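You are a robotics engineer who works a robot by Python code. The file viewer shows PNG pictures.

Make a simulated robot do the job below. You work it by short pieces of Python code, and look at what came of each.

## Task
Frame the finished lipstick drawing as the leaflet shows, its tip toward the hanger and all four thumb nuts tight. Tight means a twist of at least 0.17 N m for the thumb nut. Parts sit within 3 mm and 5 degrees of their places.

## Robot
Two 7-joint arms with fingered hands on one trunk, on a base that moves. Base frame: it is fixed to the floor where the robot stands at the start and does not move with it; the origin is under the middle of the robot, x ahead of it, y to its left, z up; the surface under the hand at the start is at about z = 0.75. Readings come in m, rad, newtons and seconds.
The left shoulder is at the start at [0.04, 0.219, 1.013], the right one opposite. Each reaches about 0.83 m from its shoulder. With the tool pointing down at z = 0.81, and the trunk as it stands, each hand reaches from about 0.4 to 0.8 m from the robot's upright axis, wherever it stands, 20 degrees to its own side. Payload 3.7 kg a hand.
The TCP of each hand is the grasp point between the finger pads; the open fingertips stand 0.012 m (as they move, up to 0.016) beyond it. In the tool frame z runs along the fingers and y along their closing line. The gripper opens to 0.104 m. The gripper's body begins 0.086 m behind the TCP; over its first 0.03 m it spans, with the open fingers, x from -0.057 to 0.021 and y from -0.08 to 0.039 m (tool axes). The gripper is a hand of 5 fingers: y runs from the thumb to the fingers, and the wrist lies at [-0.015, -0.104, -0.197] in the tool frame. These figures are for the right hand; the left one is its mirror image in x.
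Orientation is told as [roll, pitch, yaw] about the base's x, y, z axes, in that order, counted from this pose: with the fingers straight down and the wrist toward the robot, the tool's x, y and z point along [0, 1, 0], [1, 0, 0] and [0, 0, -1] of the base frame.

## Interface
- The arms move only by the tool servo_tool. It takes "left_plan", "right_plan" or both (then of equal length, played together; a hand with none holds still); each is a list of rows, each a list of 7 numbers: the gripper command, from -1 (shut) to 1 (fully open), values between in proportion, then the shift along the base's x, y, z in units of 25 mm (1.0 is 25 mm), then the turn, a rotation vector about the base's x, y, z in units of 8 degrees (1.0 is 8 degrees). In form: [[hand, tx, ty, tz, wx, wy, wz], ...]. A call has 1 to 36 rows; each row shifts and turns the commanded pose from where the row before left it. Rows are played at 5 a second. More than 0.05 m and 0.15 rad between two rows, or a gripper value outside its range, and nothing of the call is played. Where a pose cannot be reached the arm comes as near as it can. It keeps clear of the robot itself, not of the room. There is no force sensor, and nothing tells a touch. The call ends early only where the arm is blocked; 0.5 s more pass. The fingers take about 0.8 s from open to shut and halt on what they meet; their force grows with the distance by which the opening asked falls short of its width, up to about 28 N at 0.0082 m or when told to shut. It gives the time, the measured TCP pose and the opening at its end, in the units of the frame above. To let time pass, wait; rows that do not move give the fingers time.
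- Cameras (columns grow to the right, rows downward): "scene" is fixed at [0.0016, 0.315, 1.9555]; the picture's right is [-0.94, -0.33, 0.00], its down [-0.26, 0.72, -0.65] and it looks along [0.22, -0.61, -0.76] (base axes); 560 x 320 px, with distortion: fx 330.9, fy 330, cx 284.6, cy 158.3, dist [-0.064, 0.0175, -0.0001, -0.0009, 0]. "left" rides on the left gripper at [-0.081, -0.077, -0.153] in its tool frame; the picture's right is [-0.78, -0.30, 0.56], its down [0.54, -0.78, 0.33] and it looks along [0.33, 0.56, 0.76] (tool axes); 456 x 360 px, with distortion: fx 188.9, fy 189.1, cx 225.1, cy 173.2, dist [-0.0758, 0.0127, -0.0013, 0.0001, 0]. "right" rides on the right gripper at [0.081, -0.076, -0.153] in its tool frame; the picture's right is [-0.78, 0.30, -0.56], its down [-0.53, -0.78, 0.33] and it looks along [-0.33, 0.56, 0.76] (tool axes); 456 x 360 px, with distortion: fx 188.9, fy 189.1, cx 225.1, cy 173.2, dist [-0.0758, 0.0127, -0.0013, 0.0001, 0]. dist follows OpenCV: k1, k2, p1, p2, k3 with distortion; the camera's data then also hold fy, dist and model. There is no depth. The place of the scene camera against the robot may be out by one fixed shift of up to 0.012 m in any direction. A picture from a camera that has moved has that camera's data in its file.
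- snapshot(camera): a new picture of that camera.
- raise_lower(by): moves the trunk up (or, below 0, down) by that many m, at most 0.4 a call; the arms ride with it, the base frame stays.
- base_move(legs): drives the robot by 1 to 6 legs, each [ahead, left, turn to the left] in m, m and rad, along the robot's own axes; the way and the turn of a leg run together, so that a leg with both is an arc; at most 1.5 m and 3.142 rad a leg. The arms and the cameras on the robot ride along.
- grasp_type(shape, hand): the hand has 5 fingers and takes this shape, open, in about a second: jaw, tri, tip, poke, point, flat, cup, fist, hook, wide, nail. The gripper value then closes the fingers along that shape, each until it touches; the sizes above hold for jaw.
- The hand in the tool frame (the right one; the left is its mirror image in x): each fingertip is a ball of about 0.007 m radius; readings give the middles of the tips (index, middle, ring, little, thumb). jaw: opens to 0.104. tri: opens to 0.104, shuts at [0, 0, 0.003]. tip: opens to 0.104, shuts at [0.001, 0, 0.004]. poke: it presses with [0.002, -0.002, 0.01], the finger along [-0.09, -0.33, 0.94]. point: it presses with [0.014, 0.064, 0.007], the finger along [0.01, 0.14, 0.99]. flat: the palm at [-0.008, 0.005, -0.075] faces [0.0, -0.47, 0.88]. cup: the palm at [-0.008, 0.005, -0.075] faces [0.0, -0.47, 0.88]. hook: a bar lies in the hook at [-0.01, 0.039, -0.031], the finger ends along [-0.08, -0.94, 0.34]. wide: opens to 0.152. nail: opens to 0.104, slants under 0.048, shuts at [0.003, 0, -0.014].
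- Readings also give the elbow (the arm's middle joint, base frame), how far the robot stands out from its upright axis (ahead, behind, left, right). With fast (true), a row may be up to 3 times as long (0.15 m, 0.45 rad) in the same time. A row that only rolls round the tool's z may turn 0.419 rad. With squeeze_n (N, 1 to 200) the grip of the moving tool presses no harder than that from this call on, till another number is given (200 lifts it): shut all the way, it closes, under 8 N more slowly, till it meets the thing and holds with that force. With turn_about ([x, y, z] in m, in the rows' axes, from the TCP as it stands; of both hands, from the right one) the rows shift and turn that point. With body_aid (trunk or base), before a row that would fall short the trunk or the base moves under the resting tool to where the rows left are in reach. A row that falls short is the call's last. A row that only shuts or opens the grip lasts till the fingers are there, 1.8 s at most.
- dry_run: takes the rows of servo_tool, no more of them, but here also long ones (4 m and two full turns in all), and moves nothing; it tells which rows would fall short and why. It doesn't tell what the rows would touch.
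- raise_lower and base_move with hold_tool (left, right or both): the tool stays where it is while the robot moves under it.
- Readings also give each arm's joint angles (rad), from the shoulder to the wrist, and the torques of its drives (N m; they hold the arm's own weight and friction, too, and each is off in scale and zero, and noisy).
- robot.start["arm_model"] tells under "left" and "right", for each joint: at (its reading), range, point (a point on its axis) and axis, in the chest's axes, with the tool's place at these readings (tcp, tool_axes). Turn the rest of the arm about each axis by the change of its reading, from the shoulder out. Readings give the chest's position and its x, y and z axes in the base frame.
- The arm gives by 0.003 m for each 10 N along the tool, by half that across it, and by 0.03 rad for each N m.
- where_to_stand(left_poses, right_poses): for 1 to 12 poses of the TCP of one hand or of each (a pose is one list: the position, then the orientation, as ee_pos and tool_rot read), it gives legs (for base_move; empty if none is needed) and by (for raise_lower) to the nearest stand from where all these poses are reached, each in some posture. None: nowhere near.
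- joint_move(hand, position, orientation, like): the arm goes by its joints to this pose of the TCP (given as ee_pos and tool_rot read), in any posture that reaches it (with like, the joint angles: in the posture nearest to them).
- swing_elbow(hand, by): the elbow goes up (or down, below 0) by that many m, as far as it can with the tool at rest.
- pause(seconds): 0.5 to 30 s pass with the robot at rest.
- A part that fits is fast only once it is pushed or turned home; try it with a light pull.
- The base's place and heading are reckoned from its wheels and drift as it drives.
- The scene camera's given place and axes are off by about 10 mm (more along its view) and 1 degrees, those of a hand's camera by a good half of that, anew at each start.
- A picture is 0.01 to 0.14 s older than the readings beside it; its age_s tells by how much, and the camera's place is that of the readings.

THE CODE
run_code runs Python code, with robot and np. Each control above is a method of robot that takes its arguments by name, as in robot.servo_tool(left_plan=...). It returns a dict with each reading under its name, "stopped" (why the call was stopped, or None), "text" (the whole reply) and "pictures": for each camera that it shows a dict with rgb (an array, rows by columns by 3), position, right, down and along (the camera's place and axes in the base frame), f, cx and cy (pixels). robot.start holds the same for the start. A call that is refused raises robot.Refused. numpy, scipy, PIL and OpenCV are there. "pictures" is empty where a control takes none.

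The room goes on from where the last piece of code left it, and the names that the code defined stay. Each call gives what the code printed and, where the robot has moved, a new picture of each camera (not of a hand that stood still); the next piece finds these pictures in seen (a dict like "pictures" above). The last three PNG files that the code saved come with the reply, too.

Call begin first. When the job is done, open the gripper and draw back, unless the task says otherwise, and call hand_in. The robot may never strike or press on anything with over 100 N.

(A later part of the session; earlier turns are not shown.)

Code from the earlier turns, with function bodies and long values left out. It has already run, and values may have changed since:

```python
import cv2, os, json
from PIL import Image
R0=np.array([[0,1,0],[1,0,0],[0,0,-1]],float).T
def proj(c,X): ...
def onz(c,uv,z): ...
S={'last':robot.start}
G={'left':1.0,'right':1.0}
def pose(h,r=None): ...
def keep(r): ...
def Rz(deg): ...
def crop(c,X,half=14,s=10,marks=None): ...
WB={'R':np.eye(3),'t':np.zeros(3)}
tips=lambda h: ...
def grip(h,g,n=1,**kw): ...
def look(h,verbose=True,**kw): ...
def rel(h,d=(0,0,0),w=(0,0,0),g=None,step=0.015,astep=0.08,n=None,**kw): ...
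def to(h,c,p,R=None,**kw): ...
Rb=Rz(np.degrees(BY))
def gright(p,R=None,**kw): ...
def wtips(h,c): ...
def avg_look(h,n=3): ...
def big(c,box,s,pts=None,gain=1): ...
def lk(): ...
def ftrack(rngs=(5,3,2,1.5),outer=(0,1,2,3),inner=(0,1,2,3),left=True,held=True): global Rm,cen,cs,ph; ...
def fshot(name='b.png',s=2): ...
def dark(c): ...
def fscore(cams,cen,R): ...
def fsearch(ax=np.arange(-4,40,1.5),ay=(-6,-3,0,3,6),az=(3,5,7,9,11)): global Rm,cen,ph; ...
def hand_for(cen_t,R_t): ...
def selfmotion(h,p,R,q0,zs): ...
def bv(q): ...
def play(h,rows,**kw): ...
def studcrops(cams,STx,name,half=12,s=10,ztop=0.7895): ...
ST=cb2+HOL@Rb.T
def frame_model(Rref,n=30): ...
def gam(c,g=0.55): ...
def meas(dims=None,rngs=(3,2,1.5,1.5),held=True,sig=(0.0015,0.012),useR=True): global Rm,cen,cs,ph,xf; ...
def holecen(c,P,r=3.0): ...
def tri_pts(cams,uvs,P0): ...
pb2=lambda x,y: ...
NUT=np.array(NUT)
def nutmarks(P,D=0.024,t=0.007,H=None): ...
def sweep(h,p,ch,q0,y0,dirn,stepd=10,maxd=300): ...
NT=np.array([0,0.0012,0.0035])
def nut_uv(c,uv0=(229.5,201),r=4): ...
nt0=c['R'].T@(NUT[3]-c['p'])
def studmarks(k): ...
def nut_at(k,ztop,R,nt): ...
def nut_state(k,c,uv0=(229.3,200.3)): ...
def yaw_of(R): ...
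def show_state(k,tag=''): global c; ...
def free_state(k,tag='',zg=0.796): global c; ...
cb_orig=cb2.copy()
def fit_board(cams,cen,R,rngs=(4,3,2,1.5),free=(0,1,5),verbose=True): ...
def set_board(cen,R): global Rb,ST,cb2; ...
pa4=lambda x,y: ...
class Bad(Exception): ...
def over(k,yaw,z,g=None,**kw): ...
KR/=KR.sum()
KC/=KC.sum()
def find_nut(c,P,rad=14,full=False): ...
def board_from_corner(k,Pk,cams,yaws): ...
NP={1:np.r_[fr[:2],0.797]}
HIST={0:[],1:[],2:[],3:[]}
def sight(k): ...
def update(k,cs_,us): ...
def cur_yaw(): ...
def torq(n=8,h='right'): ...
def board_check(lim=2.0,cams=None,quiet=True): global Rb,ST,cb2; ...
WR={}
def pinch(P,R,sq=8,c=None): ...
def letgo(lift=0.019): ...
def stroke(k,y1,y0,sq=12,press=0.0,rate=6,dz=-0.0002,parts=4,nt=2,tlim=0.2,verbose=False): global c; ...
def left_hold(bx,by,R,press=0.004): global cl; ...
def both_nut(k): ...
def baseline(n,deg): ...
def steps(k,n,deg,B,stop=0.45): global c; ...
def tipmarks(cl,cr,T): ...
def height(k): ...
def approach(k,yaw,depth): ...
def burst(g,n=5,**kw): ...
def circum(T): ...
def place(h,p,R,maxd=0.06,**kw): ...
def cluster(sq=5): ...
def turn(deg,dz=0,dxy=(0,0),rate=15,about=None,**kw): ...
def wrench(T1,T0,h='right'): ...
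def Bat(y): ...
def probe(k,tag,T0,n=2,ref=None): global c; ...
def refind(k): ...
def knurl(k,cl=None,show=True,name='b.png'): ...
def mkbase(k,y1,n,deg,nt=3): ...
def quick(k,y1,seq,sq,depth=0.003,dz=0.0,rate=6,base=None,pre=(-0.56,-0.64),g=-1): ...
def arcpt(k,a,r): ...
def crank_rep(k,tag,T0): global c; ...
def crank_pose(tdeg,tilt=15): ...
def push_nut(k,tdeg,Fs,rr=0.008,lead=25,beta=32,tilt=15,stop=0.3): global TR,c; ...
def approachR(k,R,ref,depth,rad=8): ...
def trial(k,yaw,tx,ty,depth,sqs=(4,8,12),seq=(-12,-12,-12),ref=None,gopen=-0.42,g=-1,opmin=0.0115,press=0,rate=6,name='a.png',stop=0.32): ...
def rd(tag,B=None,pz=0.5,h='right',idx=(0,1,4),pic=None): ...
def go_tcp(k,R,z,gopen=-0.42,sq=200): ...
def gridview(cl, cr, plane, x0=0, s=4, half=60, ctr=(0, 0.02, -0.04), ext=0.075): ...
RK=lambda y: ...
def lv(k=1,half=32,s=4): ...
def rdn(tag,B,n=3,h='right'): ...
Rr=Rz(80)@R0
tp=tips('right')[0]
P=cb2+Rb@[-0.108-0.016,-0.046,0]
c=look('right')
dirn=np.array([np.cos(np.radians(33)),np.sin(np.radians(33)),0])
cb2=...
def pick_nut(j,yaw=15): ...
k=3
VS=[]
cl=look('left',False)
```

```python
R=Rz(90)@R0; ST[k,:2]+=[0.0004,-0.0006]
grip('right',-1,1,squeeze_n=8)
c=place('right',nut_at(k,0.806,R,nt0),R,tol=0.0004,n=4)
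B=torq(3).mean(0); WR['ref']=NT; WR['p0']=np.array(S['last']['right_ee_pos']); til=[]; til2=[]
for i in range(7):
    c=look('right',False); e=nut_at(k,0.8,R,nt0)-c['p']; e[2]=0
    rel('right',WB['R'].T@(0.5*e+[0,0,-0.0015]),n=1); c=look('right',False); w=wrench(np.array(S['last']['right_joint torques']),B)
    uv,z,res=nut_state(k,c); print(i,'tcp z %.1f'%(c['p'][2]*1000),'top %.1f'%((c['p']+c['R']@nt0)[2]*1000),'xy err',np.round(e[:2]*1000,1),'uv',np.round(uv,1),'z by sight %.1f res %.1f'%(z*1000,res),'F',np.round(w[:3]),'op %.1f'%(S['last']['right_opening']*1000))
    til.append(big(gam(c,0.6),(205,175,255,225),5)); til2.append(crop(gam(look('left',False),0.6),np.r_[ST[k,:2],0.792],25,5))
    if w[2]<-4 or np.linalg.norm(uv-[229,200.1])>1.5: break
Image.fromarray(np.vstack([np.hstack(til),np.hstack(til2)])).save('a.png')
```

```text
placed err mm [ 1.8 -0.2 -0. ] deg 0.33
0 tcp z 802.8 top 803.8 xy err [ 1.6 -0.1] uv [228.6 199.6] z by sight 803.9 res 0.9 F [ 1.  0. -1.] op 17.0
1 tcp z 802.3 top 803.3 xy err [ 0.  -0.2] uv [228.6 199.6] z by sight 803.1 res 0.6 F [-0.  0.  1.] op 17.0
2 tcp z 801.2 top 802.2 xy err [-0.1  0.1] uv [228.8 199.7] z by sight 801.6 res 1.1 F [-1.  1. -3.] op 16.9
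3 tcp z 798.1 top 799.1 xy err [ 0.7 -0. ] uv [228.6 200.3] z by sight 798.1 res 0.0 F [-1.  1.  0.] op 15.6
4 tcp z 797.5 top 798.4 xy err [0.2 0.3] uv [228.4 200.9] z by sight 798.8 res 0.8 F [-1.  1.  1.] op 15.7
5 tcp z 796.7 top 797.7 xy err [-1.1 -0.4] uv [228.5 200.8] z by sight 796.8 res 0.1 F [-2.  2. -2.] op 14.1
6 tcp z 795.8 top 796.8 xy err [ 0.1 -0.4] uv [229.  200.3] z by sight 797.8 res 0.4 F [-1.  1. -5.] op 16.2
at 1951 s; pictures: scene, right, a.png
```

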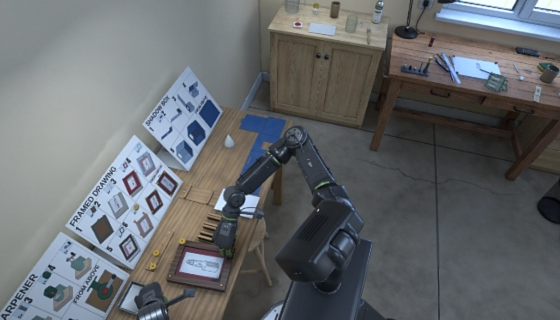

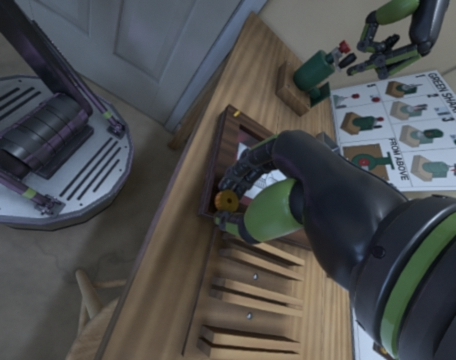

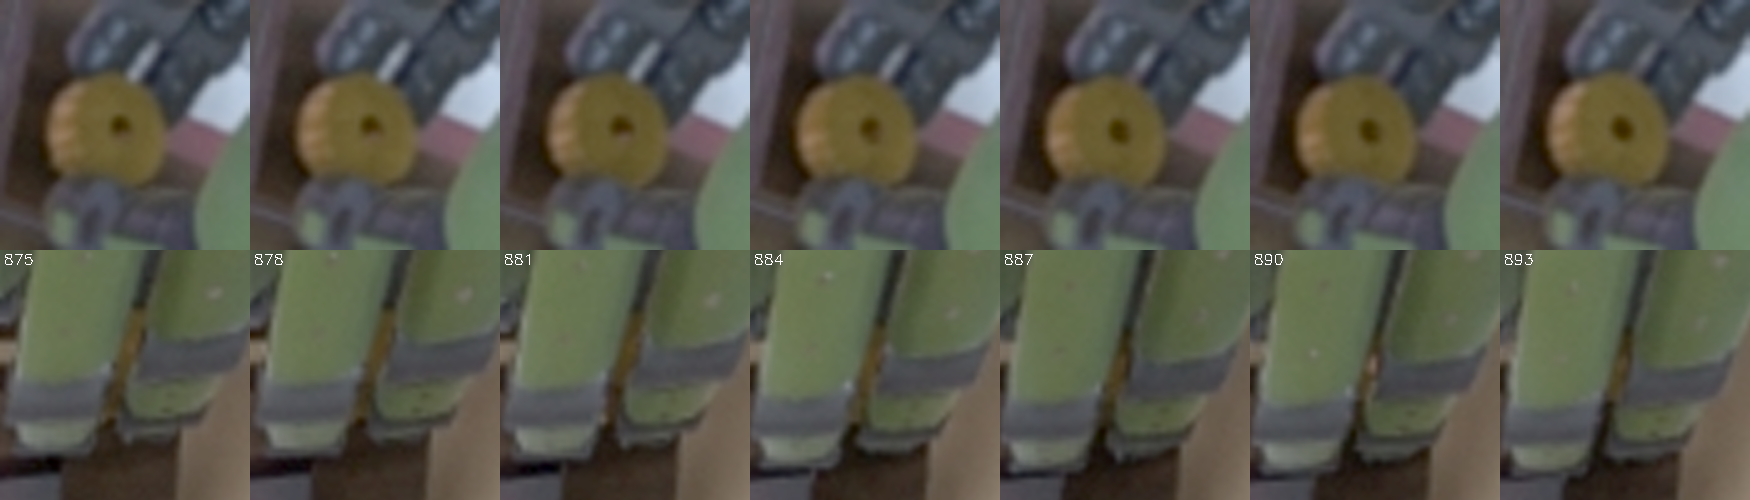

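```python
NP[3]=np.r_[ST[3,:2],0.7973]; HIST.setdefault(3,[]) if isinstance(HIST,dict) else None
def turnlog(k,total,parts,dz=0,rate=6,B=None,stop_tw=None,pics=True,quiet=False):
    til=[]; z0=S['last']['right_ee_pos'][2]; by0=board_check()[0]; cb0=cb2.copy(); why=None
    for i in range(parts):
        turn(total/parts,dz=dz/parts,rate=rate); r=S['last']; c=look('right',False); y=yaw_of(c['R'])
        T=np.array(r['right_joint torques']); w=wrench(T,B(y)) if B is not None else np.zeros(6)
        try: uv=find_nut(c,c['p']+c['R']@nt0,10); Pn=onz(c,uv,NP[k][2]).ravel(); nt=c['R'].T@(Pn-c['p'])
        except Bad: uv=np.zeros(2); nt=np.zeros(3); Pn=NP[k]
        by,_=board_check(cams=[c]); tp=tips('right')
        if not quiet: print('yaw %4.0f z %.1f op %.1f nut in tool %s tips x %s y %s F %s tw %.2f t7 %.2f board %.1f %s'%(y,c['p'][2]*1000,r['right_opening']*1000,np.round(nt*1000,1),np.round(tp[[0,1,4],0]*1000,1),np.round(tp[[0,1,4],1]*1000,1),np.round(w[:3]).astype(int),-w[5],T[6],by-by0,np.round((cb2-cb0)[:2]*1000,1)))
        til.append(big(gam(c,0.6),(200,170,260,230),4))
        if np.linalg.norm(cb2-cb0)>0.005 or abs(by-by0)>2.5: why='board'; break
        if not 0.010<r['right_opening']<0.023 or r['right_ee_pos'][2]-z0>0.004: why='grip'; break
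        if stop_tw and -w[5]>stop_tw: why='twist'; break
    if pics: Image.fromarray(np.hstack(til[-8:])).save('a.png')
    return why
print(turnlog(3,-140,4,dz=-0.0002))
```

```text
yaw   55 z 795.5 op 16.2 nut in tool [ 0.4  0.  -1.8] tips x [ 8.  -7.9 -1.3] y [ 15.   14.1 -16.3] F [0 0 0] tw -0.00 t7 0.04 board -0.1 [0.2 0.1]
yaw   20 z 794.8 op 15.2 nut in tool [ 0.6 -0.1 -2.5] tips x [ 8.  -7.9 -0.4] y [ 15.   14.1 -15.7] F [0 0 0] tw -0.00 t7 0.08 board -0.0 [ 0.2 -0.1]
yaw  -15 z 795.4 op 15.1 nut in tool [-0.9  0.  -1.9] tips x [ 7.9 -7.7 -0.4] y [ 14.9  15.4 -15.7] F [0 0 0] tw -0.00 t7 0.12 board -0.2 [0.3 0.3]
yaw  -50 z 794.5 op 15.2 nut in tool [ 0.7  0.6 -2.8] tips x [ 8.9 -7.7 -0.4] y [ 15.8  15.4 -15.7] F [0 0 0] tw -0.00 t7 0.08 board -0.1 [-0.2 -0.2]
None
at 1957 s; pictures: scene, right, a.png
```

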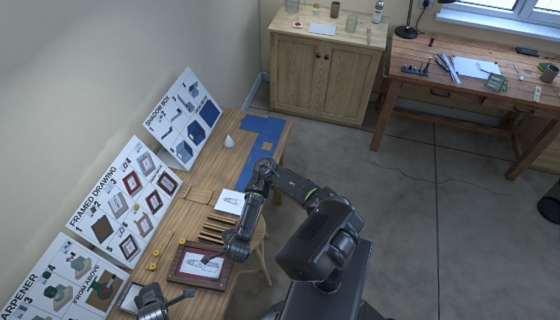

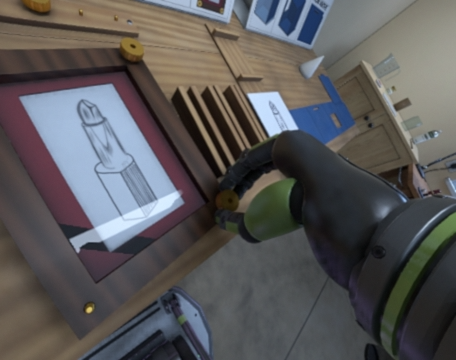

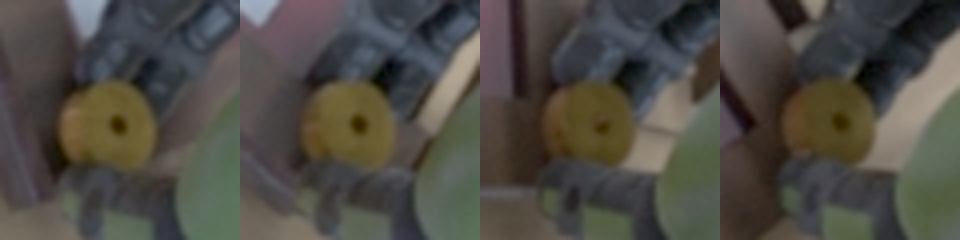

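```python
grip('right',-0.35,1); rel('right',[0,0,0.02],step=0.007)
v0=sight(3)
p,Rn=pose('right'); off=Rn@NT
d=robot.dry_run(right_plan=[[G['right'],0,0,0,0,0,1.25]]*26); print(d['text'][:900])
```

```text
every row is in reach
right fingertips at the last pose, as now bent (base frame): [[0.313, -0.142, 0.81], [0.305, -0.128, 0.81], [0.324, -0.098, 0.87], [0.319, -0.087, 0.876], [0.352, -0.111, 0.811]]
at 1959 s; pictures: scene, right
```

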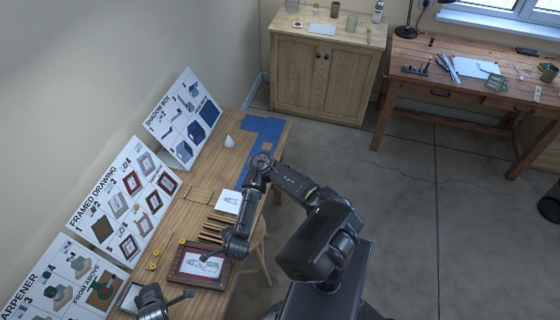

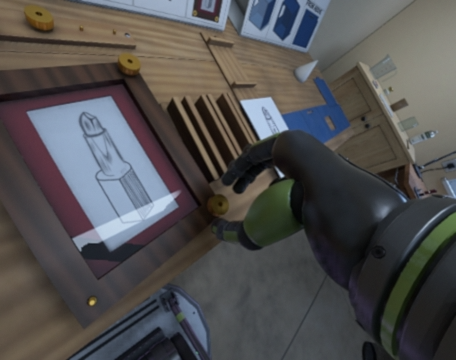

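```python
def cyaw():
    y=cur_yaw(); return (y+90)%360-90
turn(156-cyaw(),rate=12); v1=sight(3)
P,f=tri_pts([v0[0],v1[0]],[v0[1],v1[1]],NP[3]); print('nut',np.round(P*1000,2),np.round(f,1)); NP[3][:2]=P[:2]
print(S['last']['right_joint angles'],S['last']['right_elbow'])
def mkbase2(y1,n,deg,nt=2):
    turn(y1+6-cyaw(),rate=12); turn(-6,rate=6); Bs=[torq(nt).mean(0)]; qs=[S['last']['right_joint angles']]
    for i in range(n): turn(deg,rate=6); Bs.append((np.array(S['last']['right_joint torques'])+torq(nt-1).sum(0))/nt); qs.append(S['last']['right_joint angles'])
    Bs=np.array(Bs); ys=y1+deg*np.arange(n+1); print(np.round(np.c_[ys,Bs,np.array(qs)],2))
    return lambda y: np.array([np.interp(-((y+90)%360-90),-ys,Bs[:,j]) for j in range(7)])
BL={}; BL[3]=mkbase2(150,8,-25)
```

```text
nut [ 329.39 -121.96  797.46] [0.2 0.3 0.  0.6]
[1.588, 0.606, -1.929, 1.592, 2.231, -1.391, -1.916] [0.2618, -0.3738, 1.1116]
[[150.    13.93   0.46   5.18  -0.07   0.87  -0.13  -0.08   1.59   0.64  -1.92   1.62   2.23  -1.34  -1.84]
 [125.    12.82   0.14   5.21   0.47   0.81   0.1   -0.06   1.6    0.78  -1.94   1.74   2.22  -1.08  -1.51]
 [100.    11.66   0.17   5.5    0.45   0.6    0.44  -0.03   1.63   0.9   -2.01   1.91   2.08  -0.78  -1.08]
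 [ 75.    11.16  -0.62   5.18   0.72   0.26   0.8   -0.07   1.71   0.97  -2.14   2.08   1.64  -0.51  -0.36]
 [ 50.    10.48  -0.05   4.83   1.6   -0.18   0.73  -0.11   1.59   1.02  -2.03   2.24   0.9   -0.65   0.64]
 [ 25.    10.04   0.32   5.06   2.23  -0.64   0.36  -0.01   1.45   0.97  -1.9    2.35   0.58  -1.03   1.24]
 [  0.    10.56   0.23   4.65   1.96  -0.8   -0.05  -0.03   1.38   0.82  -1.83   2.38   0.54  -1.46   1.71]
 [-25.    11.1    0.3    4.54   1.95  -0.68  -0.3   -0.07   1.31   0.65  -1.74   2.31   0.64  -1.82   2.09]
 [-50.    11.92   0.08   4.69   1.1   -0.37  -0.57  -0.06   1.45   0.48  -1.84   2.18   0.96  -1.92   2.58]]
at 1981 s; pictures: scene
```

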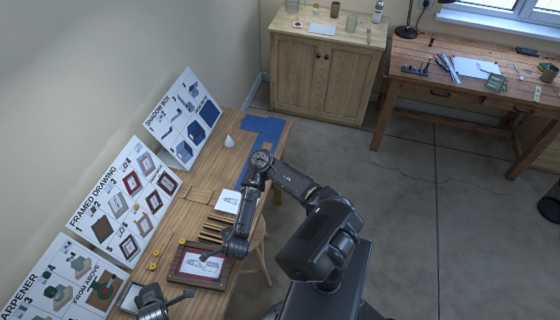

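```python
k=3; WR['k']=3; NP[3][2]=0.7970
turn(156-cyaw(),rate=12); turn(-6,rate=6); R=Rz(150)@R0
c,e=approachR(3,R,NT,0.0045); print('tcp z',c['p'][2],e)
B=BL[3](150); WR['p0']=np.array(S['last']['right_ee_pos']); til=[]
rd('open',B,0)
for sq in (8,12,16,22):
    t0=S['last']['time_s']; grip('right',-1,1,squeeze_n=sq); rd('%dN %.1fs'%(sq,S['last']['time_s']-t0),B,0); r,w=rd('%dN'%sq,B,pic=til)
    if r['right_opening']<0.0115 or r['right_ee_pos'][2]-WR['p0'][2]>0.003: break
Image.fromarray(np.hstack(til)).save('a.png')
```

```text
tcp z 0.796052222217111 [-0.0007  0.0002 -0.0001]
open    t1988.3 dp [0. 0. 0.] yaw 149.5 op 34.4 F [-1  0 -1] tw 0.11 tips [[8.4, 24.4, 4.6], [-8.3, 24.2, 4.2], [0.6, -24.3, 3.1]]
8N 1.5s t1989.8 dp [0.1 0.6 1.5] yaw 149.5 op 16.7 F [ 0 -1  0] tw 0.02 tips [[9.1, 16.3, 3.8], [-8.8, 14.6, 3.9], [0.1, -15.5, 2.9]]
8N      t1990.3 dp [0.1 0.6 1.6] yaw 149.5 op 16.6 F [ 1 -1  1] tw -0.00 tips [[9.1, 16.3, 3.8], [-8.8, 14.6, 3.9], [0.1, -15.5, 2.9]]
12N 0.6s t1990.9 dp [0.2 0.6 1.5] yaw 149.5 op 16.4 F [ 0 -1  0] tw 0.02 tips [[8.5, 15.7, 4.1], [-8.8, 14.6, 3.9], [-1.0, -14.5, 2.7]]
12N     t1991.4 dp [0.1 0.6 1.5] yaw 149.5 op 16.4 F [ 1 -1  1] tw 0.07 tips [[8.5, 15.7, 4.1], [-8.8, 14.6, 3.9], [-1.0, -14.5, 2.7]]
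16N 0.5s t1991.9 dp [0.2 0.6 1.4] yaw 149.5 op 16.5 F [ 0 -1  1] tw -0.01 tips [[8.5, 15.7, 4.1], [-8.8, 14.6, 3.9], [-0.1, -14.9, 3.6]]
16N     t1992.4 dp [0.2 0.6 1.4] yaw 149.5 op 16.3 F [ 0 -1  1] tw 0.07 tips [[8.5, 15.7, 4.1], [-10.3, 13.9, 3.6], [-0.1, -14.9, 3.6]]
22N 0.6s t1993.0 dp [0.5 1.  1.4] yaw 149.5 op 15.1 F [ 0 -2  1] tw 0.08 tips [[9.6, 16.0, 3.8], [-8.7, 14.8, 3.3], [-0.1, -14.9, 3.6]]
22N     t1993.5 dp [0.5 1.  1.4] yaw 149.4 op 14.7 F [-1 -3  1] tw 0.02 tips [[9.6, 16.0, 3.8], [-8.7, 14.8, 3.3], [-0.1, -14.9, 3.6]]
at 1994 s; pictures: scene, right, a.png
```

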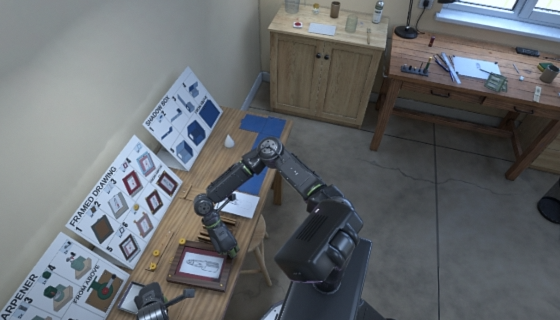

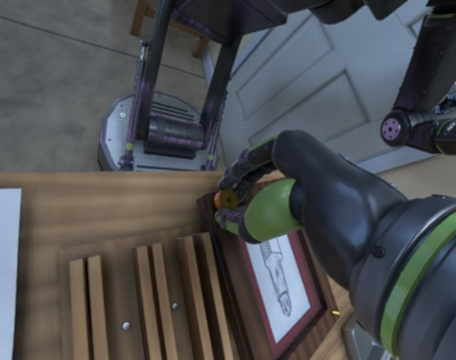

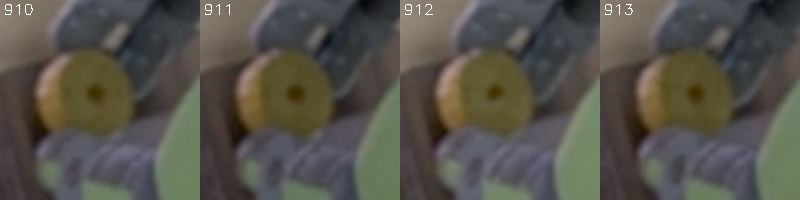

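```python
rel('right',[0,0,-0.001],n=1)
print(turnlog(3,-200,8,dz=-0.0005,B=BL[3]))
```

```text
yaw  125 z 794.5 op 14.6 nut in tool [ 2.4  0.5 -2.5] tips x [ 8.1 -8.9 -1.6] y [ 14.1  13.4 -15.3] F [-3  1 -1] tw 0.11 t7 0.12 board 0.2 [ 0.3 -0.6]
yaw  100 z 795.4 op 13.1 nut in tool [ 3.2  0.9 -1.6] tips x [ 9.7 -7.2 -0.5] y [ 16.   11.7 -15. ] F [-1  0  1] tw 0.00 t7 0.03 board -0.5 [-2.2 -1. ]
yaw   75 z 795.0 op 14.0 nut in tool [ 3.5  1.5 -2. ] tips x [ 6.9 -9.7  0.8] y [ 15.7  11.5 -15.5] F [ 1  3 -4] tw -0.00 t7 -0.08 board -0.8 [-2.5 -0.7]
yaw   50 z 795.2 op 13.9 nut in tool [ 2.6  0.2 -1.8] tips x [ 6.9 -9.7 -2.3] y [ 15.7  11.5 -15. ] F [ 5  3 -3] tw 0.19 t7 0.01 board -0.9 [-1.5 -0.3]
yaw   25 z 794.9 op 13.8 nut in tool [ 2.1 -0.2 -2.1] tips x [ 6.3 -9.7 -2.8] y [ 15.1  11.5 -14.6] F [3 2 0] tw -0.01 t7 0.07 board -0.7 [-0.9 -0.1]
yaw   -0 z 795.3 op 13.8 nut in tool [ 2.8  0.1 -1.7] tips x [ 7.5 -9.7 -1.2] y [ 15.7  11.5 -15.2] F [3 2 0] tw -0.02 t7 0.08 board -0.8 [0.8 1.7]
yaw  -25 z 794.3 op 13.4 nut in tool [ 3.  -1.3 -2.7] tips x [ 8.9 -7.5 -1.4] y [ 15.3  10.9 -14.9] F [2 1 3] tw 0.10 t7 0.14 board -0.7 [1.2 2.1]
yaw  -50 z 795.2 op 13.5 nut in tool [ 2.6 -0.2 -1.9] tips x [ 8.8 -7.5 -2.5] y [ 15.2  10.9 -13.7] F [4 2 0] tw 0.10 t7 0.18 board -0.4 [2.6 2.4]
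None
at 2006 s; pictures: scene, right, a.png
```

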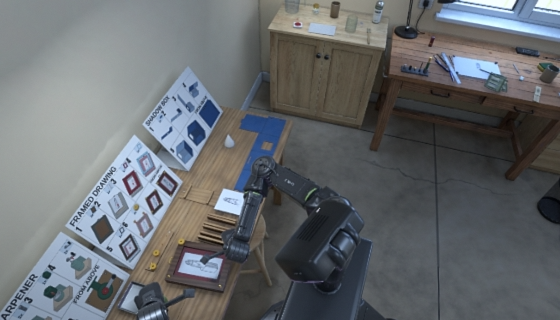

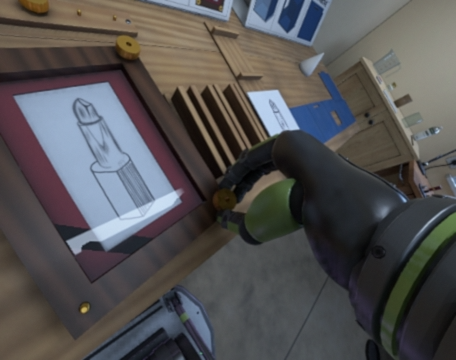

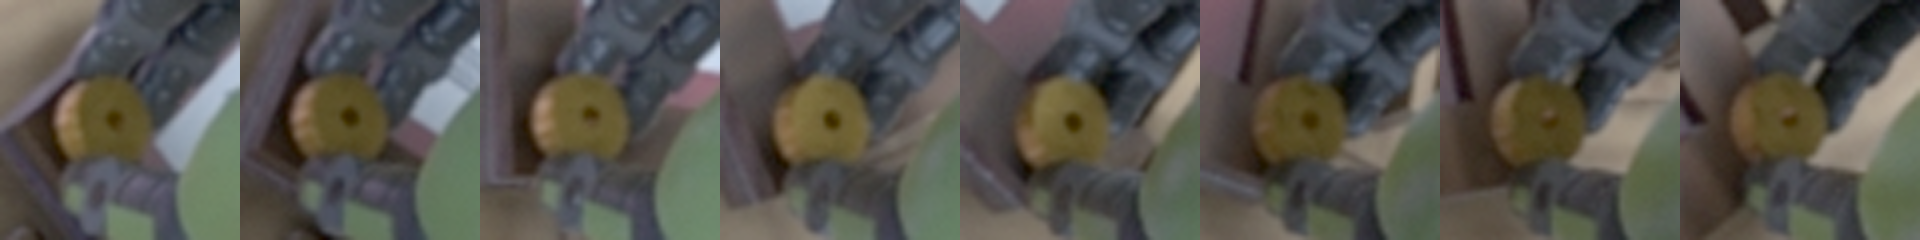

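```python
def release(k):
    grip('right',-0.35,1); rel('right',[0,0,0.02],step=0.007); refind(k)
def back_and_measure(k,y1):
    v0=sight(k); turn(y1+6-cyaw(),rate=12); turn(-6,rate=6); v1=sight(k)
    P,f=tri_pts([v0[0],v1[0]],[v0[1],v1[1]],NP[k]); print('nut',np.round(P*1000,2),'res %.1f'%np.abs(f).max())
    if np.abs(f).max()<1.2 and np.linalg.norm(P-NP[k])<0.005: NP[k][:2]=P[:2]
    return P
def close_on(k,y1,sqs=(8,12),depth=0.0045,zmin=0.7935):
    R=Rz(y1)@R0; depth=min(depth,NP[k][2]+NT[2]-zmin)
    c,e=approachR(k,R,NT,depth); WR['p0']=np.array(S['last']['right_ee_pos']); B=BL[k](y1); print('tcp z %.1f'%(c['p'][2]*1000),np.round(e*1000,1))
    for sq in sqs:
        t0=S['last']['time_s']; grip('right',-1,1,squeeze_n=sq); r,w=rd('%dN %.1fs'%(sq,S['last']['time_s']-t0),B,0)
        if r['right_opening']<0.0115 or r['right_ee_pos'][2]-WR['p0'][2]>0.0035: return False
    return True
release(3); back_and_measure(3,150); NP[3][2]=0.7964
for s_ in range(2):
    ok=close_on(3,150)
    if not ok: break
    why=turnlog(3,-200,5,dz=-0.0008,B=BL[3]); release(3); P=back_and_measure(3,150); NP[3][2]-=0.00055
    if why: print(why); break
```

```text
Traceback (most recent call last):
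  File "code208", line 16, in <module>
    release(3); back_and_measure(3,150); NP[3][2]=0.7964
    ~~~~~~~^^^
  File "code208", line 3, in release
    grip('right',-0.35,1); rel('right',[0,0,0.02],step=0.007); refind(k)
                                                               ~~~~~~^^^
  File "code174", line 4, in refind
    c=look('right',False); NP[k]=onz(c,find_nut(c,NP[k],16),NP[k][2]).ravel(); return c
                                       ~~~~~~~~^^^^^^^^^^^^
  File "code148", line 9, in find_nut
    if sc.flat[i]<0.02: raise Bad('no nut (%.2f)'%sc.flat[i])
                        ^^^^^^^^^^^^^^^^^^^^^^^^^^^^^^^^^^^^^
Bad: no nut (-0.06)
at 2008 s; pictures: scene, right
```

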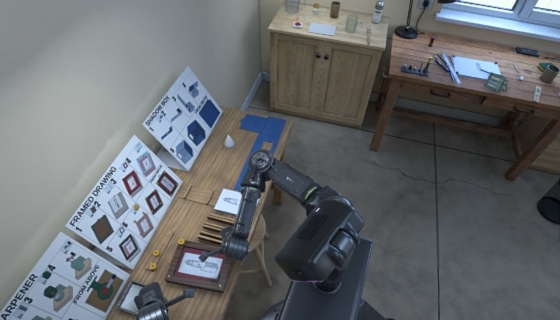

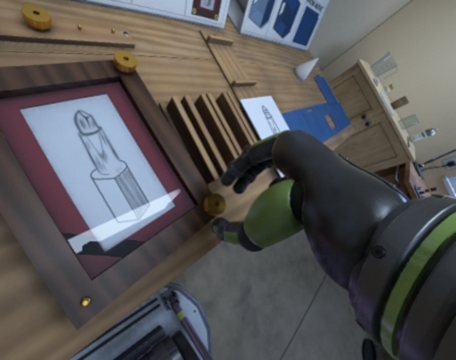

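```python
def find_retry(k,rad=14,n=6,avg=1):
    for i in range(n):
        c=look('right',False) if avg==1 else avg_look('right',avg)
        try:
            u,sc,yr=find_nut(c,NP[k],rad,full=True)
            if sc>0.08 or i>=n-2: return c,u
        except Bad as e: pass
        if i%2: keep(robot.pause(seconds=0.5))
    raise Bad('nut not found')
def refind(k):
    c,u=find_retry(k,16); NP[k]=onz(c,u,NP[k][2]).ravel(); return c
def sight(k): return find_retry(k,14)
refind(3); back_and_measure(3,150); NP[3][2]=0.7964
for s_ in range(2):
    ok=close_on(3,150)
    if not ok: break
    why=turnlog(3,-200,5,dz=-0.0008,B=BL[3]); release(3); P=back_and_measure(3,150); NP[3][2]-=0.00055
    if why: print(why); break
```

```text
Traceback (most recent call last):
  File "code209", line 14, in <module>
    refind(3); back_and_measure(3,150); NP[3][2]=0.7964
    ~~~~~~^^^
  File "code209", line 12, in refind
    c,u=find_retry(k,16); NP[k]=onz(c,u,NP[k][2]).ravel(); return c
        ~~~~~~~~~~^^^^^^
  File "code209", line 10, in find_retry
    raise Bad('nut not found')
Bad: nut not found
at 2010 s; pictures: scene
```

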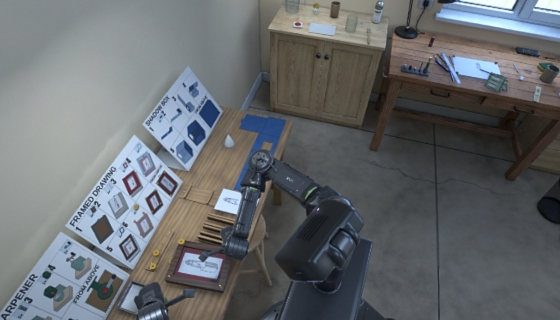

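```python
c=look('right'); print(NP[3])
a=c['rgb'].astype(np.float32); b=cv2.GaussianBlur(a,(0,0),0.5); yl=np.minimum(((b[...,0]+b[...,1])/2-b[...,2])/(b.sum(2)/3+6),0.8)
cy=dict(c); cy['rgb']=np.repeat((np.clip(yl/0.8,0,1)*255).astype(np.uint8)[...,None],3,2)
Image.fromarray(np.hstack([crop(gam(c,0.6),NP[3],22,12,marks=nutmarks(NP[3],0.0226,0.009)),crop(cy,NP[3],22,12,marks=nutmarks(NP[3],0.0226,0.009))])).save('a.png')
```

```text
loc 938 inl 6 / 10 med 0.47 e [ 0.1 -0.   0.5 -1.2 -1.2 -0.1]
 tcp(map) [ 0.3293 -0.1208  0.8158] rpy [ -0.25   0.39 -50.19]  read [ 0.3294 -0.1186  0.8148]
[ 0.3294 -0.122   0.797 ]
at 2010 s; pictures: a.png
```

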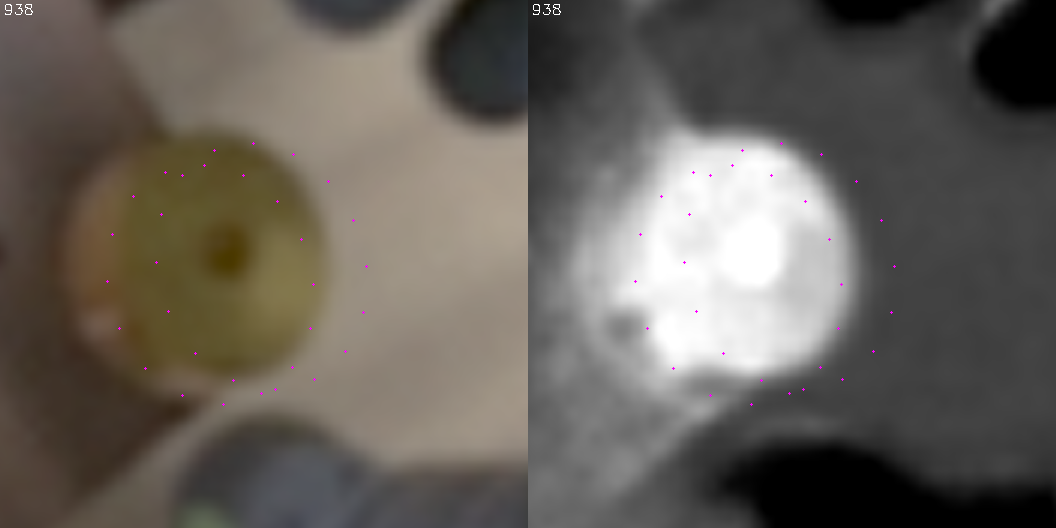

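```python
def find_nut(c,P,rad=14,full=False):
    a=c.get('fl',c['rgb']).astype(np.float32); uv=proj(c,np.array([P]))[0]
    b=cv2.GaussianBlur(a,(0,0),0.5); yl=np.minimum(((b[...,0]+b[...,1])/2-b[...,2])/(b.sum(2)/3+6),0.8); r=b[...,1]
    F=lambda im,K:cv2.filter2D(im,-1,K)
    ring=F(r,KR); sd=np.sqrt(np.maximum(F(r*r,KR)-ring**2,0))/(ring+2); dk=1-F(r,KC)/(ring+1); yr=F(yl,KR)
    Y,X=np.mgrid[0:360,0:456]; sc=np.where(((X-uv[0])**2+(Y-uv[1])**2<rad*rad)&(yr>0.55),dk-0.9*sd+0.5*(yr-0.7),-9)
    i=np.argmax(sc)
    if sc.flat[i]<0.03: raise Bad('no nut (%.2f)'%sc.flat[i])
    u=nut_uv(c,(i%456,i//456),1.2)
    if not np.all(np.isfinite(u)) or np.linalg.norm(u-[i%456,i//456])>1.5: u=np.array([i%456,i//456],float)
    return (u,sc.flat[i],yr.flat[i]) if full else u
def back_and_measure(k,y1,ya=-25):
    if cyaw()<ya-3: turn(ya-cyaw(),rate=10)
    v0=sight(k); turn(y1+6-cyaw(),rate=12); turn(-6,rate=6); v1=sight(k)
    P,f=tri_pts([v0[0],v1[0]],[v0[1],v1[1]],NP[k]); print('nut',np.round(P*1000,2),'res %.1f'%np.abs(f).max())
    if np.abs(f).max()<1.2 and np.linalg.norm(P-NP[k])<0.006: NP[k][:2]=P[:2]
    return P
refind(3); back_and_measure(3,150); NP[3][2]=0.7964
for s_ in range(2):
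    ok=close_on(3,150)
    if not ok: break
    why=turnlog(3,-200,5,dz=-0.0008,B=BL[3]); release(3); P=back_and_measure(3,150); NP[3][2]-=0.00055
    if why: print(why); break
```

```text
nut [ 331.39 -118.26  797.17] res 1.1
tcp z 793.7 [2.1 0.1 1.7]
8N 1.7s t2020.2 dp [-0.1  0.   0.2] yaw 149.9 op 16.3 F [1 0 0] tw 0.00 tips [[8.9, 12.9, 4.3], [-9.2, 15.6, 3.7], [0.2, -16.3, 2.2]]
12N 0.7s t2020.9 dp [ 0.1 -0.1  0.3] yaw 149.9 op 14.3 F [1 0 0] tw 0.04 tips [[8.9, 12.9, 4.3], [-9.2, 13.4, 4.8], [0.2, -16.3, 2.2]]
yaw  110 z 793.8 op 13.7 nut in tool [-1.  -0.4 -2.6] tips x [ 9.3 -8.3 -1. ] y [ 12.9  14.3 -17.7] F [-1 -2  1] tw 0.07 t7 0.04 board 0.3 [ 0.1 -0.6]
yaw   70 z 794.3 op 15.0 nut in tool [-1.4  0.1 -2.1] tips x [ 8.5 -9.   0. ] y [ 12.6  13.8 -16.5] F [-2 -2  2] tw -0.01 t7 -0.07 board -0.1 [-0.2 -0.9]
yaw   30 z 794.1 op 15.1 nut in tool [-0.9  0.  -2.3] tips x [ 8.5 -9.   0. ] y [ 12.6  13.8 -16.5] F [-3 -2  3] tw -0.04 t7 -0.10 board 0.0 [-1.3 -2. ]
yaw  -10 z 794.9 op 15.6 nut in tool [-1.8 -0.2 -1.5] tips x [ 8.5 -8.5 -0.4] y [ 12.6  14.6 -16.7] F [-1 -1  3] tw -0.04 t7 -0.10 board -0.3 [-2.  -1.6]
yaw  -50 z 793.3 op 15.6 nut in tool [-1.5 -1.3 -3.1] tips x [ 9.6 -8.5 -1.3] y [ 12.4  14.6 -16.7] F [2 2 1] tw -0.05 t7 0.03 board -0.6 [-2.7 -2.7]
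nut [ 327.33 -118.32  796.52] res 0.6
tcp z 796.4 [-0.5  1.  -1.5]
8N 1.3s t2042.4 dp [ 0.  -0.2  0. ] yaw 149.7 op 18.1 F [ 0  0 -1] tw 0.03 tips [[9.0, 16.3, 4.0], [-9.4, 16.4, 3.9], [-0.2, -16.0, 3.4]]
12N 0.7s t2043.1 dp [-0.3  0.   0. ] yaw 149.7 op 16.5 F [1 0 0] tw 0.03 tips [[9.0, 14.6, 3.6], [-7.9, 16.2, 4.7], [-0.2, -16.0, 3.4]]
yaw  110 z 795.2 op 17.0 nut in tool [-0.2  1.4 -0.6] tips x [ 9.4 -9.2 -0.7] y [ 14.4  15.3 -15.2] F [-1  0  0] tw 0.02 t7 -0.01 board 0.0 [0.1 0.3]
yaw   70 z 795.4 op 16.3 nut in tool [-0.7  1.2 -0.5] tips x [ 8.9 -9.2 -0.1] y [ 15.1  15.3 -14.7] F [0 0 0] tw -0.04 t7 -0.11 board -0.4 [0.2 0.5]
yaw   30 z 796.0 op 16.3 nut in tool [-0.9  1.4  0.2] tips x [ 8.9 -9.2 -0.1] y [ 15.1  15.3 -14.7] F [ 2  1 -1] tw -0.06 t7 -0.05 board -0.3 [0.4 0.4]
yaw  -10 z 796.1 op 16.2 nut in tool [-1.   1.4  0.2] tips x [ 8.9 -9.2 -0.1] y [ 15.1  15.3 -14.7] F [-1  1  1] tw 0.07 t7 0.05 board -0.3 [0.2 0.5]
yaw  -50 z 795.0 op 16.4 nut in tool [-0.9  0.4 -0.8] tips x [ 8.  -9.2 -0.1] y [ 14.7  15.3 -14.7] F [0 0 0] tw 0.05 t7 -0.01 board -0.2 [-0.2  0.5]
nut [ 327.57 -118.02  796.13] res 0.6
at 2060 s; pictures: scene, right, a.png
```

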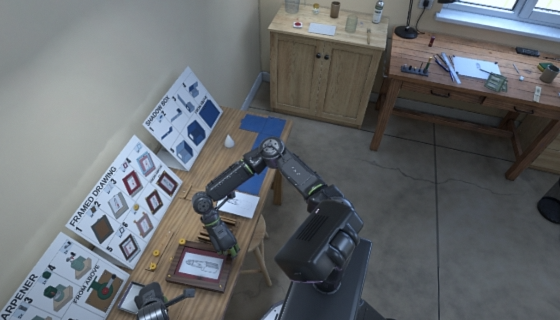

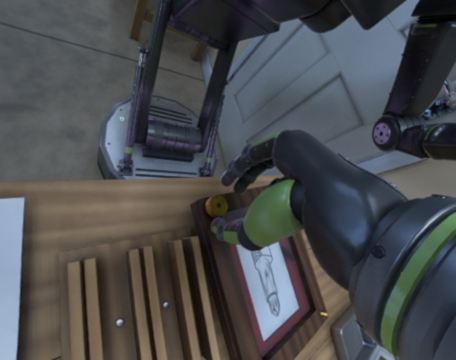

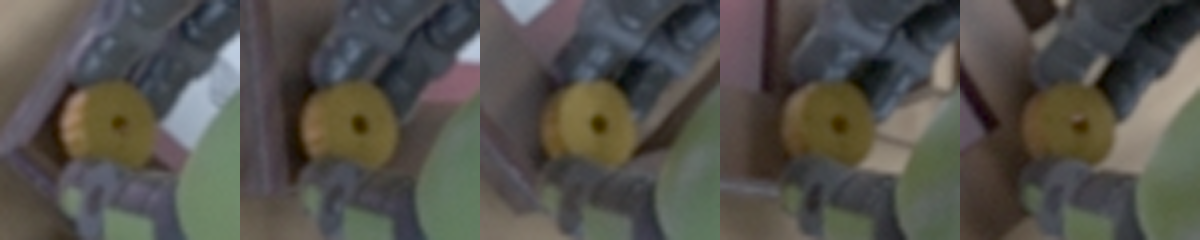

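```python
NP[3][2]=0.7960
for s_ in range(3):
    ok=close_on(3,150,zmin=0.7938)
    if not ok: print('close failed'); break
    why=turnlog(3,-200,5,dz=-0.0005,B=BL[3],stop_tw=0.2)
    if why: print(why); break
    release(3); P=back_and_measure(3,150); NP[3][2]-=0.00045
```

```text
tcp z 794.0 [0.6 0.8 1. ]
8N 1.5s t2064.6 dp [-0.1  1.7 -1.1] yaw 149.7 op 18.5 F [1 0 1] tw 0.07 tips [[8.8, 15.0, 3.7], [-8.6, 15.4, 4.0], [-0.6, -17.3, 2.5]]
12N 0.6s t2065.2 dp [-0.1  1.7 -0.8] yaw 149.7 op 16.4 F [1 0 0] tw 0.09 tips [[8.8, 15.0, 3.7], [-8.6, 15.4, 4.0], [-0.6, -17.3, 2.5]]
yaw  110 z 793.4 op 17.6 nut in tool [-0.2  0.8 -2.5] tips x [ 8.8 -9.1 -0.1] y [ 15.   14.8 -16.5] F [0 0 2] tw -0.07 t7 -0.08 board 0.2 [ 0.1 -0.4]
yaw   70 z 793.9 op 16.8 nut in tool [-0.3  0.4 -2.1] tips x [ 9.4 -9.8 -0.5] y [ 13.7  13.7 -15.9] F [1 2 1] tw -0.04 t7 -0.08 board 0.1 [-0.1 -1.3]
yaw   30 z 795.1 op 16.8 nut in tool [-1.4  0.4 -0.9] tips x [ 9.4 -9.8  0.4] y [ 13.7  13.7 -16. ] F [-1 -1  4] tw 0.07 t7 0.02 board 0.2 [-0.1 -1.6]
yaw  -10 z 794.6 op 16.5 nut in tool [-1.2 -0.6 -1.4] tips x [ 9.4 -9.8  1.6] y [ 13.7  13.7 -16.6] F [2 2 2] tw 0.06 t7 0.13 board -0.3 [-1.4 -0.6]
yaw  -50 z 793.2 op 16.1 nut in tool [-0.3 -0.8 -2.8] tips x [ 9.4 -9.2 -1.7] y [ 13.7  15.6 -16.4] F [2 2 2] tw -0.04 t7 0.04 board 0.0 [-1.4 -1. ]
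nut [ 325.21 -117.85  796.22] res 0.1
tcp z 794.7 [-0.2 -0.5 -0.2]
8N 1.3s t2086.3 dp [ 0.  -0.6  0.5] yaw 149.7 op 18.4 F [0 0 1] tw 0.00 tips [[9.3, 14.5, 4.6], [-8.3, 16.0, 4.0], [0.3, -16.7, 2.4]]
12N 0.5s t2086.8 dp [-0.2 -0.5  0.5] yaw 149.7 op 17.7 F [0 0 1] tw 0.08 tips [[8.3, 14.7, 3.7], [-8.3, 16.0, 4.0], [0.3, -16.7, 2.4]]
yaw  110 z 795.1 op 18.2 nut in tool [-0.7  0.2 -0.4] tips x [ 7.6 -9.3  0.1] y [ 13.3  14.4 -15.5] F [-1  2  1] tw 0.09 t7 0.07 board 0.1 [ 0.  -0.1]
yaw   70 z 795.6 op 17.7 nut in tool [-0.6  1.1  0. ] tips x [10.2 -9.3  0.2] y [ 13.2  14.4 -15.1] F [0 1 1] tw 0.13 t7 0.04 board -0.3 [-0.3  0.1]
yaw   30 z 795.5 op 18.4 nut in tool [-0.8  1.2 -0. ] tips x [10.6 -9.3  0.2] y [ 14.   14.4 -15.1] F [ 0 -1  3] tw -0.04 t7 -0.07 board -0.2 [ 0.1 -0.2]
yaw  -10 z 796.2 op 16.2 nut in tool [-0.4  1.   0.7] tips x [ 9.1 -9.3  0.3] y [ 15.9  14.4 -15.7] F [-2  0  3] tw 0.01 t7 -0.01 board -0.2 [-0.2 -0.2]
yaw  -50 z 795.6 op 15.3 nut in tool [-0.3 -0.2  0. ] tips x [ 9.3 -9.3  0.3] y [ 13.6  14.4 -15.7] F [0 0 3] tw 0.14 t7 0.06 board -0.1 [-1.1 -0.1]
nut [ 325.53 -117.53  794.94] res 1.1
tcp z 793.8 [1.3 1.7 0.3]
8N 1.3s t2109.0 dp [ 0.5 -0.1 -0.4] yaw 149.7 op 18.4 F [ 0  1 -1] tw -0.01 tips [[9.5, 15.5, 3.2], [-9.2, 17.2, 3.7], [-0.1, -16.5, 2.6]]
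12N 0.6s t2109.6 dp [ 0.2  0.  -0.5] yaw 149.7 op 17.8 F [ 1  1 -1] tw 0.09 tips [[8.3, 15.2, 3.9], [-8.3, 16.3, 4.2], [0.6, -14.9, 2.6]]
yaw  110 z 794.0 op 16.8 nut in tool [-2.   1.2 -1.1] tips x [ 9.  -8.3 -1.1] y [ 13.7  16.3 -16.2] F [ 0 -1  0] tw 0.02 t7 0.00 board 0.2 [1.1 0.7]
yaw   70 z 793.0 op 17.5 nut in tool [-2.9  0.9 -2.1] tips x [ 8.9 -8.1  0.5] y [ 12.9  15.9 -16.3] F [-1 -1 -1] tw -0.01 t7 -0.10 board 0.5 [ 1.1 -0.7]
yaw   30 z 793.7 op 17.7 nut in tool [-3.5  1.3 -1.4] tips x [ 8.9 -9.3 -1.4] y [ 12.9  16.6 -14.9] F [-3 -2  3] tw -0.03 t7 -0.07 board 0.8 [ 1.2 -1.7]
yaw  -10 z 794.0 op 17.0 nut in tool [-3.3  1.7 -1.1] tips x [ 8.7 -9.3  0. ] y [ 14.2  16.6 -14.2] F [-5 -2  2] tw 0.14 t7 -0.06 board 0.4 [-1.2 -3. ]
yaw  -50 z 793.5 op 16.2 nut in tool [-2.7  0.7 -1.6] tips x [ 9.8 -9.3 -0.4] y [ 13.1  16.6 -15.8] F [-5  0  2] tw 0.11 t7 -0.08 board 0.1 [-3.3 -3.7]
nut [ 323.08 -120.19  793.64] res 0.2
at 2127 s; pictures: scene, right, a.png
```

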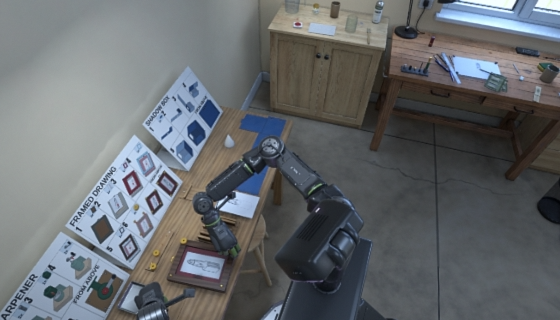

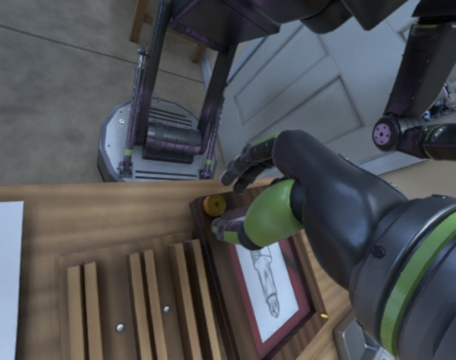

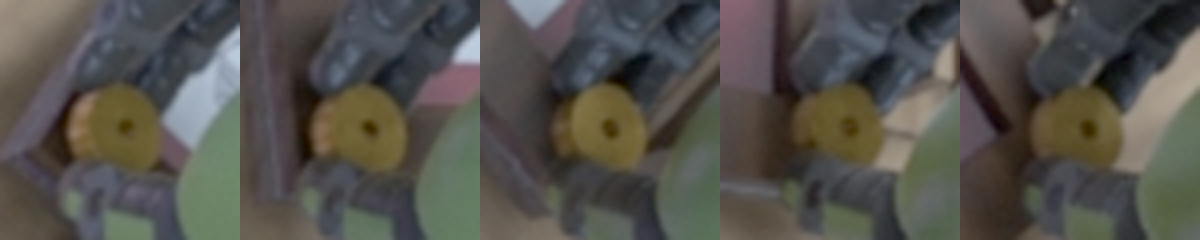

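```python
def nut_in_tool(k,c):
    uv=find_nut(c,c['p']+c['R']@nt0,10); Pn=onz(c,uv,NP[k][2]).ravel(); return c['R'].T@(Pn-c['p']),Pn
def turnlog(k,total,parts,dz=0,rate=6,B=None,stop_tw=None,pics=True,quiet=False,nt_=1):
    til=[]; z0=S['last']['right_ee_pos'][2]; c=look('right',False); by0=board_check(cams=[c])[0]; cb0=cb2.copy(); why=None; LOG=[]
    try: nt,Pn=nut_in_tool(k,c)
    except Bad: nt=NT.copy()
    for i in range(parts):
        ab=np.r_[0.7*nt[:2]+0.3*NT[:2],NT[2]]
        turn(total/parts,dz=dz/parts,rate=rate,about=ab); r=S['last']; T=np.array(r['right_joint torques']); c=look('right',False); y=yaw_of(c['R'])
        if nt_>1: T=(T+torq(nt_-1).sum(0))/nt_
        w=wrench(T,B(y)) if B is not None else np.zeros(6)
        try: nt,Pn=nut_in_tool(k,c)
        except Bad: pass
        by,_=board_check(cams=[c]); tp=tips('right')
        if not quiet: print('yaw %4.0f z %.1f op %.1f nut %s x %s y %s F %s tw %.2f t7 %.2f board %.1f %s'%(y,c['p'][2]*1000,r['right_opening']*1000,np.round(nt[:2]*1000,1),np.round(tp[[0,1,4],0]*1000,1),np.round(tp[[0,1,4],1]*1000,1),np.round(w[:3]).astype(int),-w[5],T[6]-(B(y)[6] if B else 0),by-by0,np.round((cb2-cb0)[:2]*1000,1)))
        til.append(big(gam(c,0.6),(200,170,260,230),4)); LOG.append(-w[5]); WR['LOG']=LOG
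        if np.linalg.norm(cb2-cb0)>0.007 or abs(by-by0)>3.5: why='board'; break
        if not 0.010<r['right_opening']<0.023 or r['right_ee_pos'][2]-z0>0.004: why='grip'; break
        if stop_tw and -w[5]>stop_tw: why='twist'; break
    if pics: Image.fromarray(np.hstack(til[-8:])).save('a.png')
    return why
NP[3][2]=0.7944
ok=close_on(3,150,zmin=0.7935,sqs=(8,13))
if ok: print(turnlog(3,-200,8,dz=-0.0005,B=BL[3],stop_tw=0.3,nt_=2))
```

```text
tcp z 792.9 [0.6 0.3 0.6]
8N 1.3s t2130.8 dp [-2.1 -0.3  0.1] yaw 149.5 op 16.1 F [1 1 0] tw -0.03 tips [[9.4, 15.4, 3.9], [-7.6, 14.4, 4.1], [0.0, -15.5, 3.4]]
13N 0.7s t2131.5 dp [-2.  -0.3  0. ] yaw 149.6 op 16.5 F [0 1 0] tw 0.17 tips [[8.3, 13.4, 3.6], [-8.3, 12.7, 3.0], [0.8, -13.3, 1.9]]
yaw  125 z 791.8 op 13.4 nut [0.8 0.9] x [ 7.9 -9.3  0.2] y [ 11.6  12.6 -11.3] F [-1  0  4] tw 0.01 t7 0.07 board -0.2 [-0.2 -0. ]
yaw  100 z 792.9 op 13.2 nut [0.2 1.7] x [ 7.9 -9.3  0.2] y [ 11.6  12.6 -11.3] F [ 0 -1  3] tw 0.06 t7 0.09 board -0.3 [-0.3  0.5]
yaw   75 z 792.3 op 12.9 nut [-0.3  0.8] x [ 7.9 -9.3 -1. ] y [ 11.6  12.6 -11.6] F [ 0 -1  3] tw 0.07 t7 0.06 board -0.1 [ 0.5 -0.1]
yaw   50 z 793.1 op 12.6 nut [-0.2  0.6] x [ 7.9 -9.3  0.4] y [ 11.6  12.6 -11.5] F [0 0 4] tw 0.13 t7 0.13 board -0.1 [ 0.1 -0.3]
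yaw   25 z 793.4 op 12.8 nut [-0.4  0.8] x [ 7.9 -9.3 -1.2] y [ 11.6  12.6 -11.9] F [-1 -1  4] tw 0.04 t7 0.05 board -0.2 [ 0.6 -0. ]
yaw   -0 z 793.4 op 13.0 nut [-0.6  0.6] x [  8.6 -10.5  -0.4] y [ 11.9  12.5 -12.1] F [-2 -1  5] tw 0.07 t7 0.07 board -0.4 [0.1 0.1]
yaw  -25 z 792.8 op 13.4 nut [-0.8  0.1] x [  8.3 -10.5  -1. ] y [ 11.9  12.5 -13.2] F [2 1 1] tw 0.10 t7 0.18 board -0.1 [-0.2 -0.4]
yaw  -50 z 793.4 op 13.3 nut [-0.2  1.3] x [ 8.6 -9.6 -0.4] y [ 12.5  10.5 -11.3] F [-2 -1  4] tw 0.13 t7 0.08 board -0.0 [ 0.2 -1.7]
None
at 2148 s; pictures: scene, right, a.png
```

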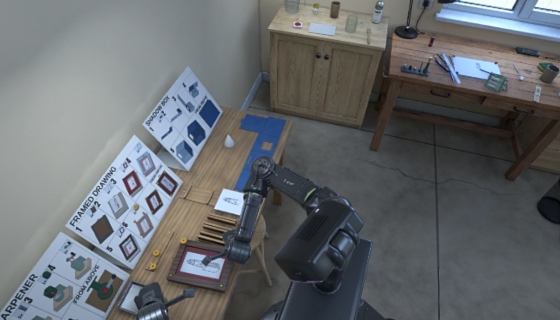

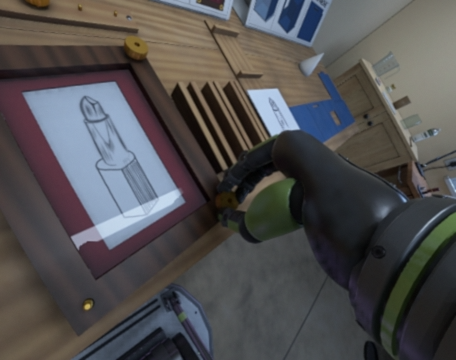

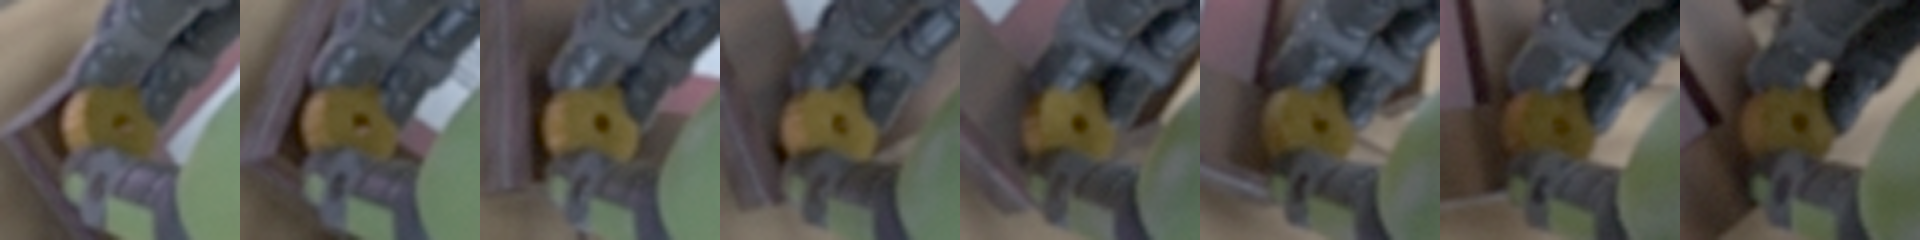

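```python
cr=avg_look('right',3); cl=avg_look('left',3)
tp=wtips('right',cr); nt,Pn=nut_in_tool(3,cr)
print('tips tool',np.round(tips('right')[[0,1,4]]*1000,1).tolist(),'tcp',cr['p'],'nut',Pn)
print('tips rel nut',np.round((tp[[0,1,4]]-Pn)*1000,1).tolist(),'radial',np.round(np.linalg.norm((tp[[0,1,4]]-Pn)[:,:2],axis=1)*1000,1))
mk=np.vstack([nutmarks(Pn,0.0226,0.009),tp[[0,1,4]]])
Image.fromarray(np.hstack([crop(gam(cr,0.5),Pn,28,12,marks=mk),crop(gam(cl,0.5),Pn,28,12,marks=mk)])).save('a.png')
```

```text
tips tool [[8.6, 12.5, 3.3], [-9.6, 10.5, 2.3], [-0.4, -11.3, 2.2]] tcp [ 0.3228 -0.1209  0.7934] nut [ 0.3235 -0.1219  0.7944]
tips rel nut [[13.9, -3.0, -4.4], [-1.3, -13.2, -3.3], [-8.3, 9.4, -3.2]] radial [14.3 13.3 12.5]
at 2148 s; pictures: a.png
```

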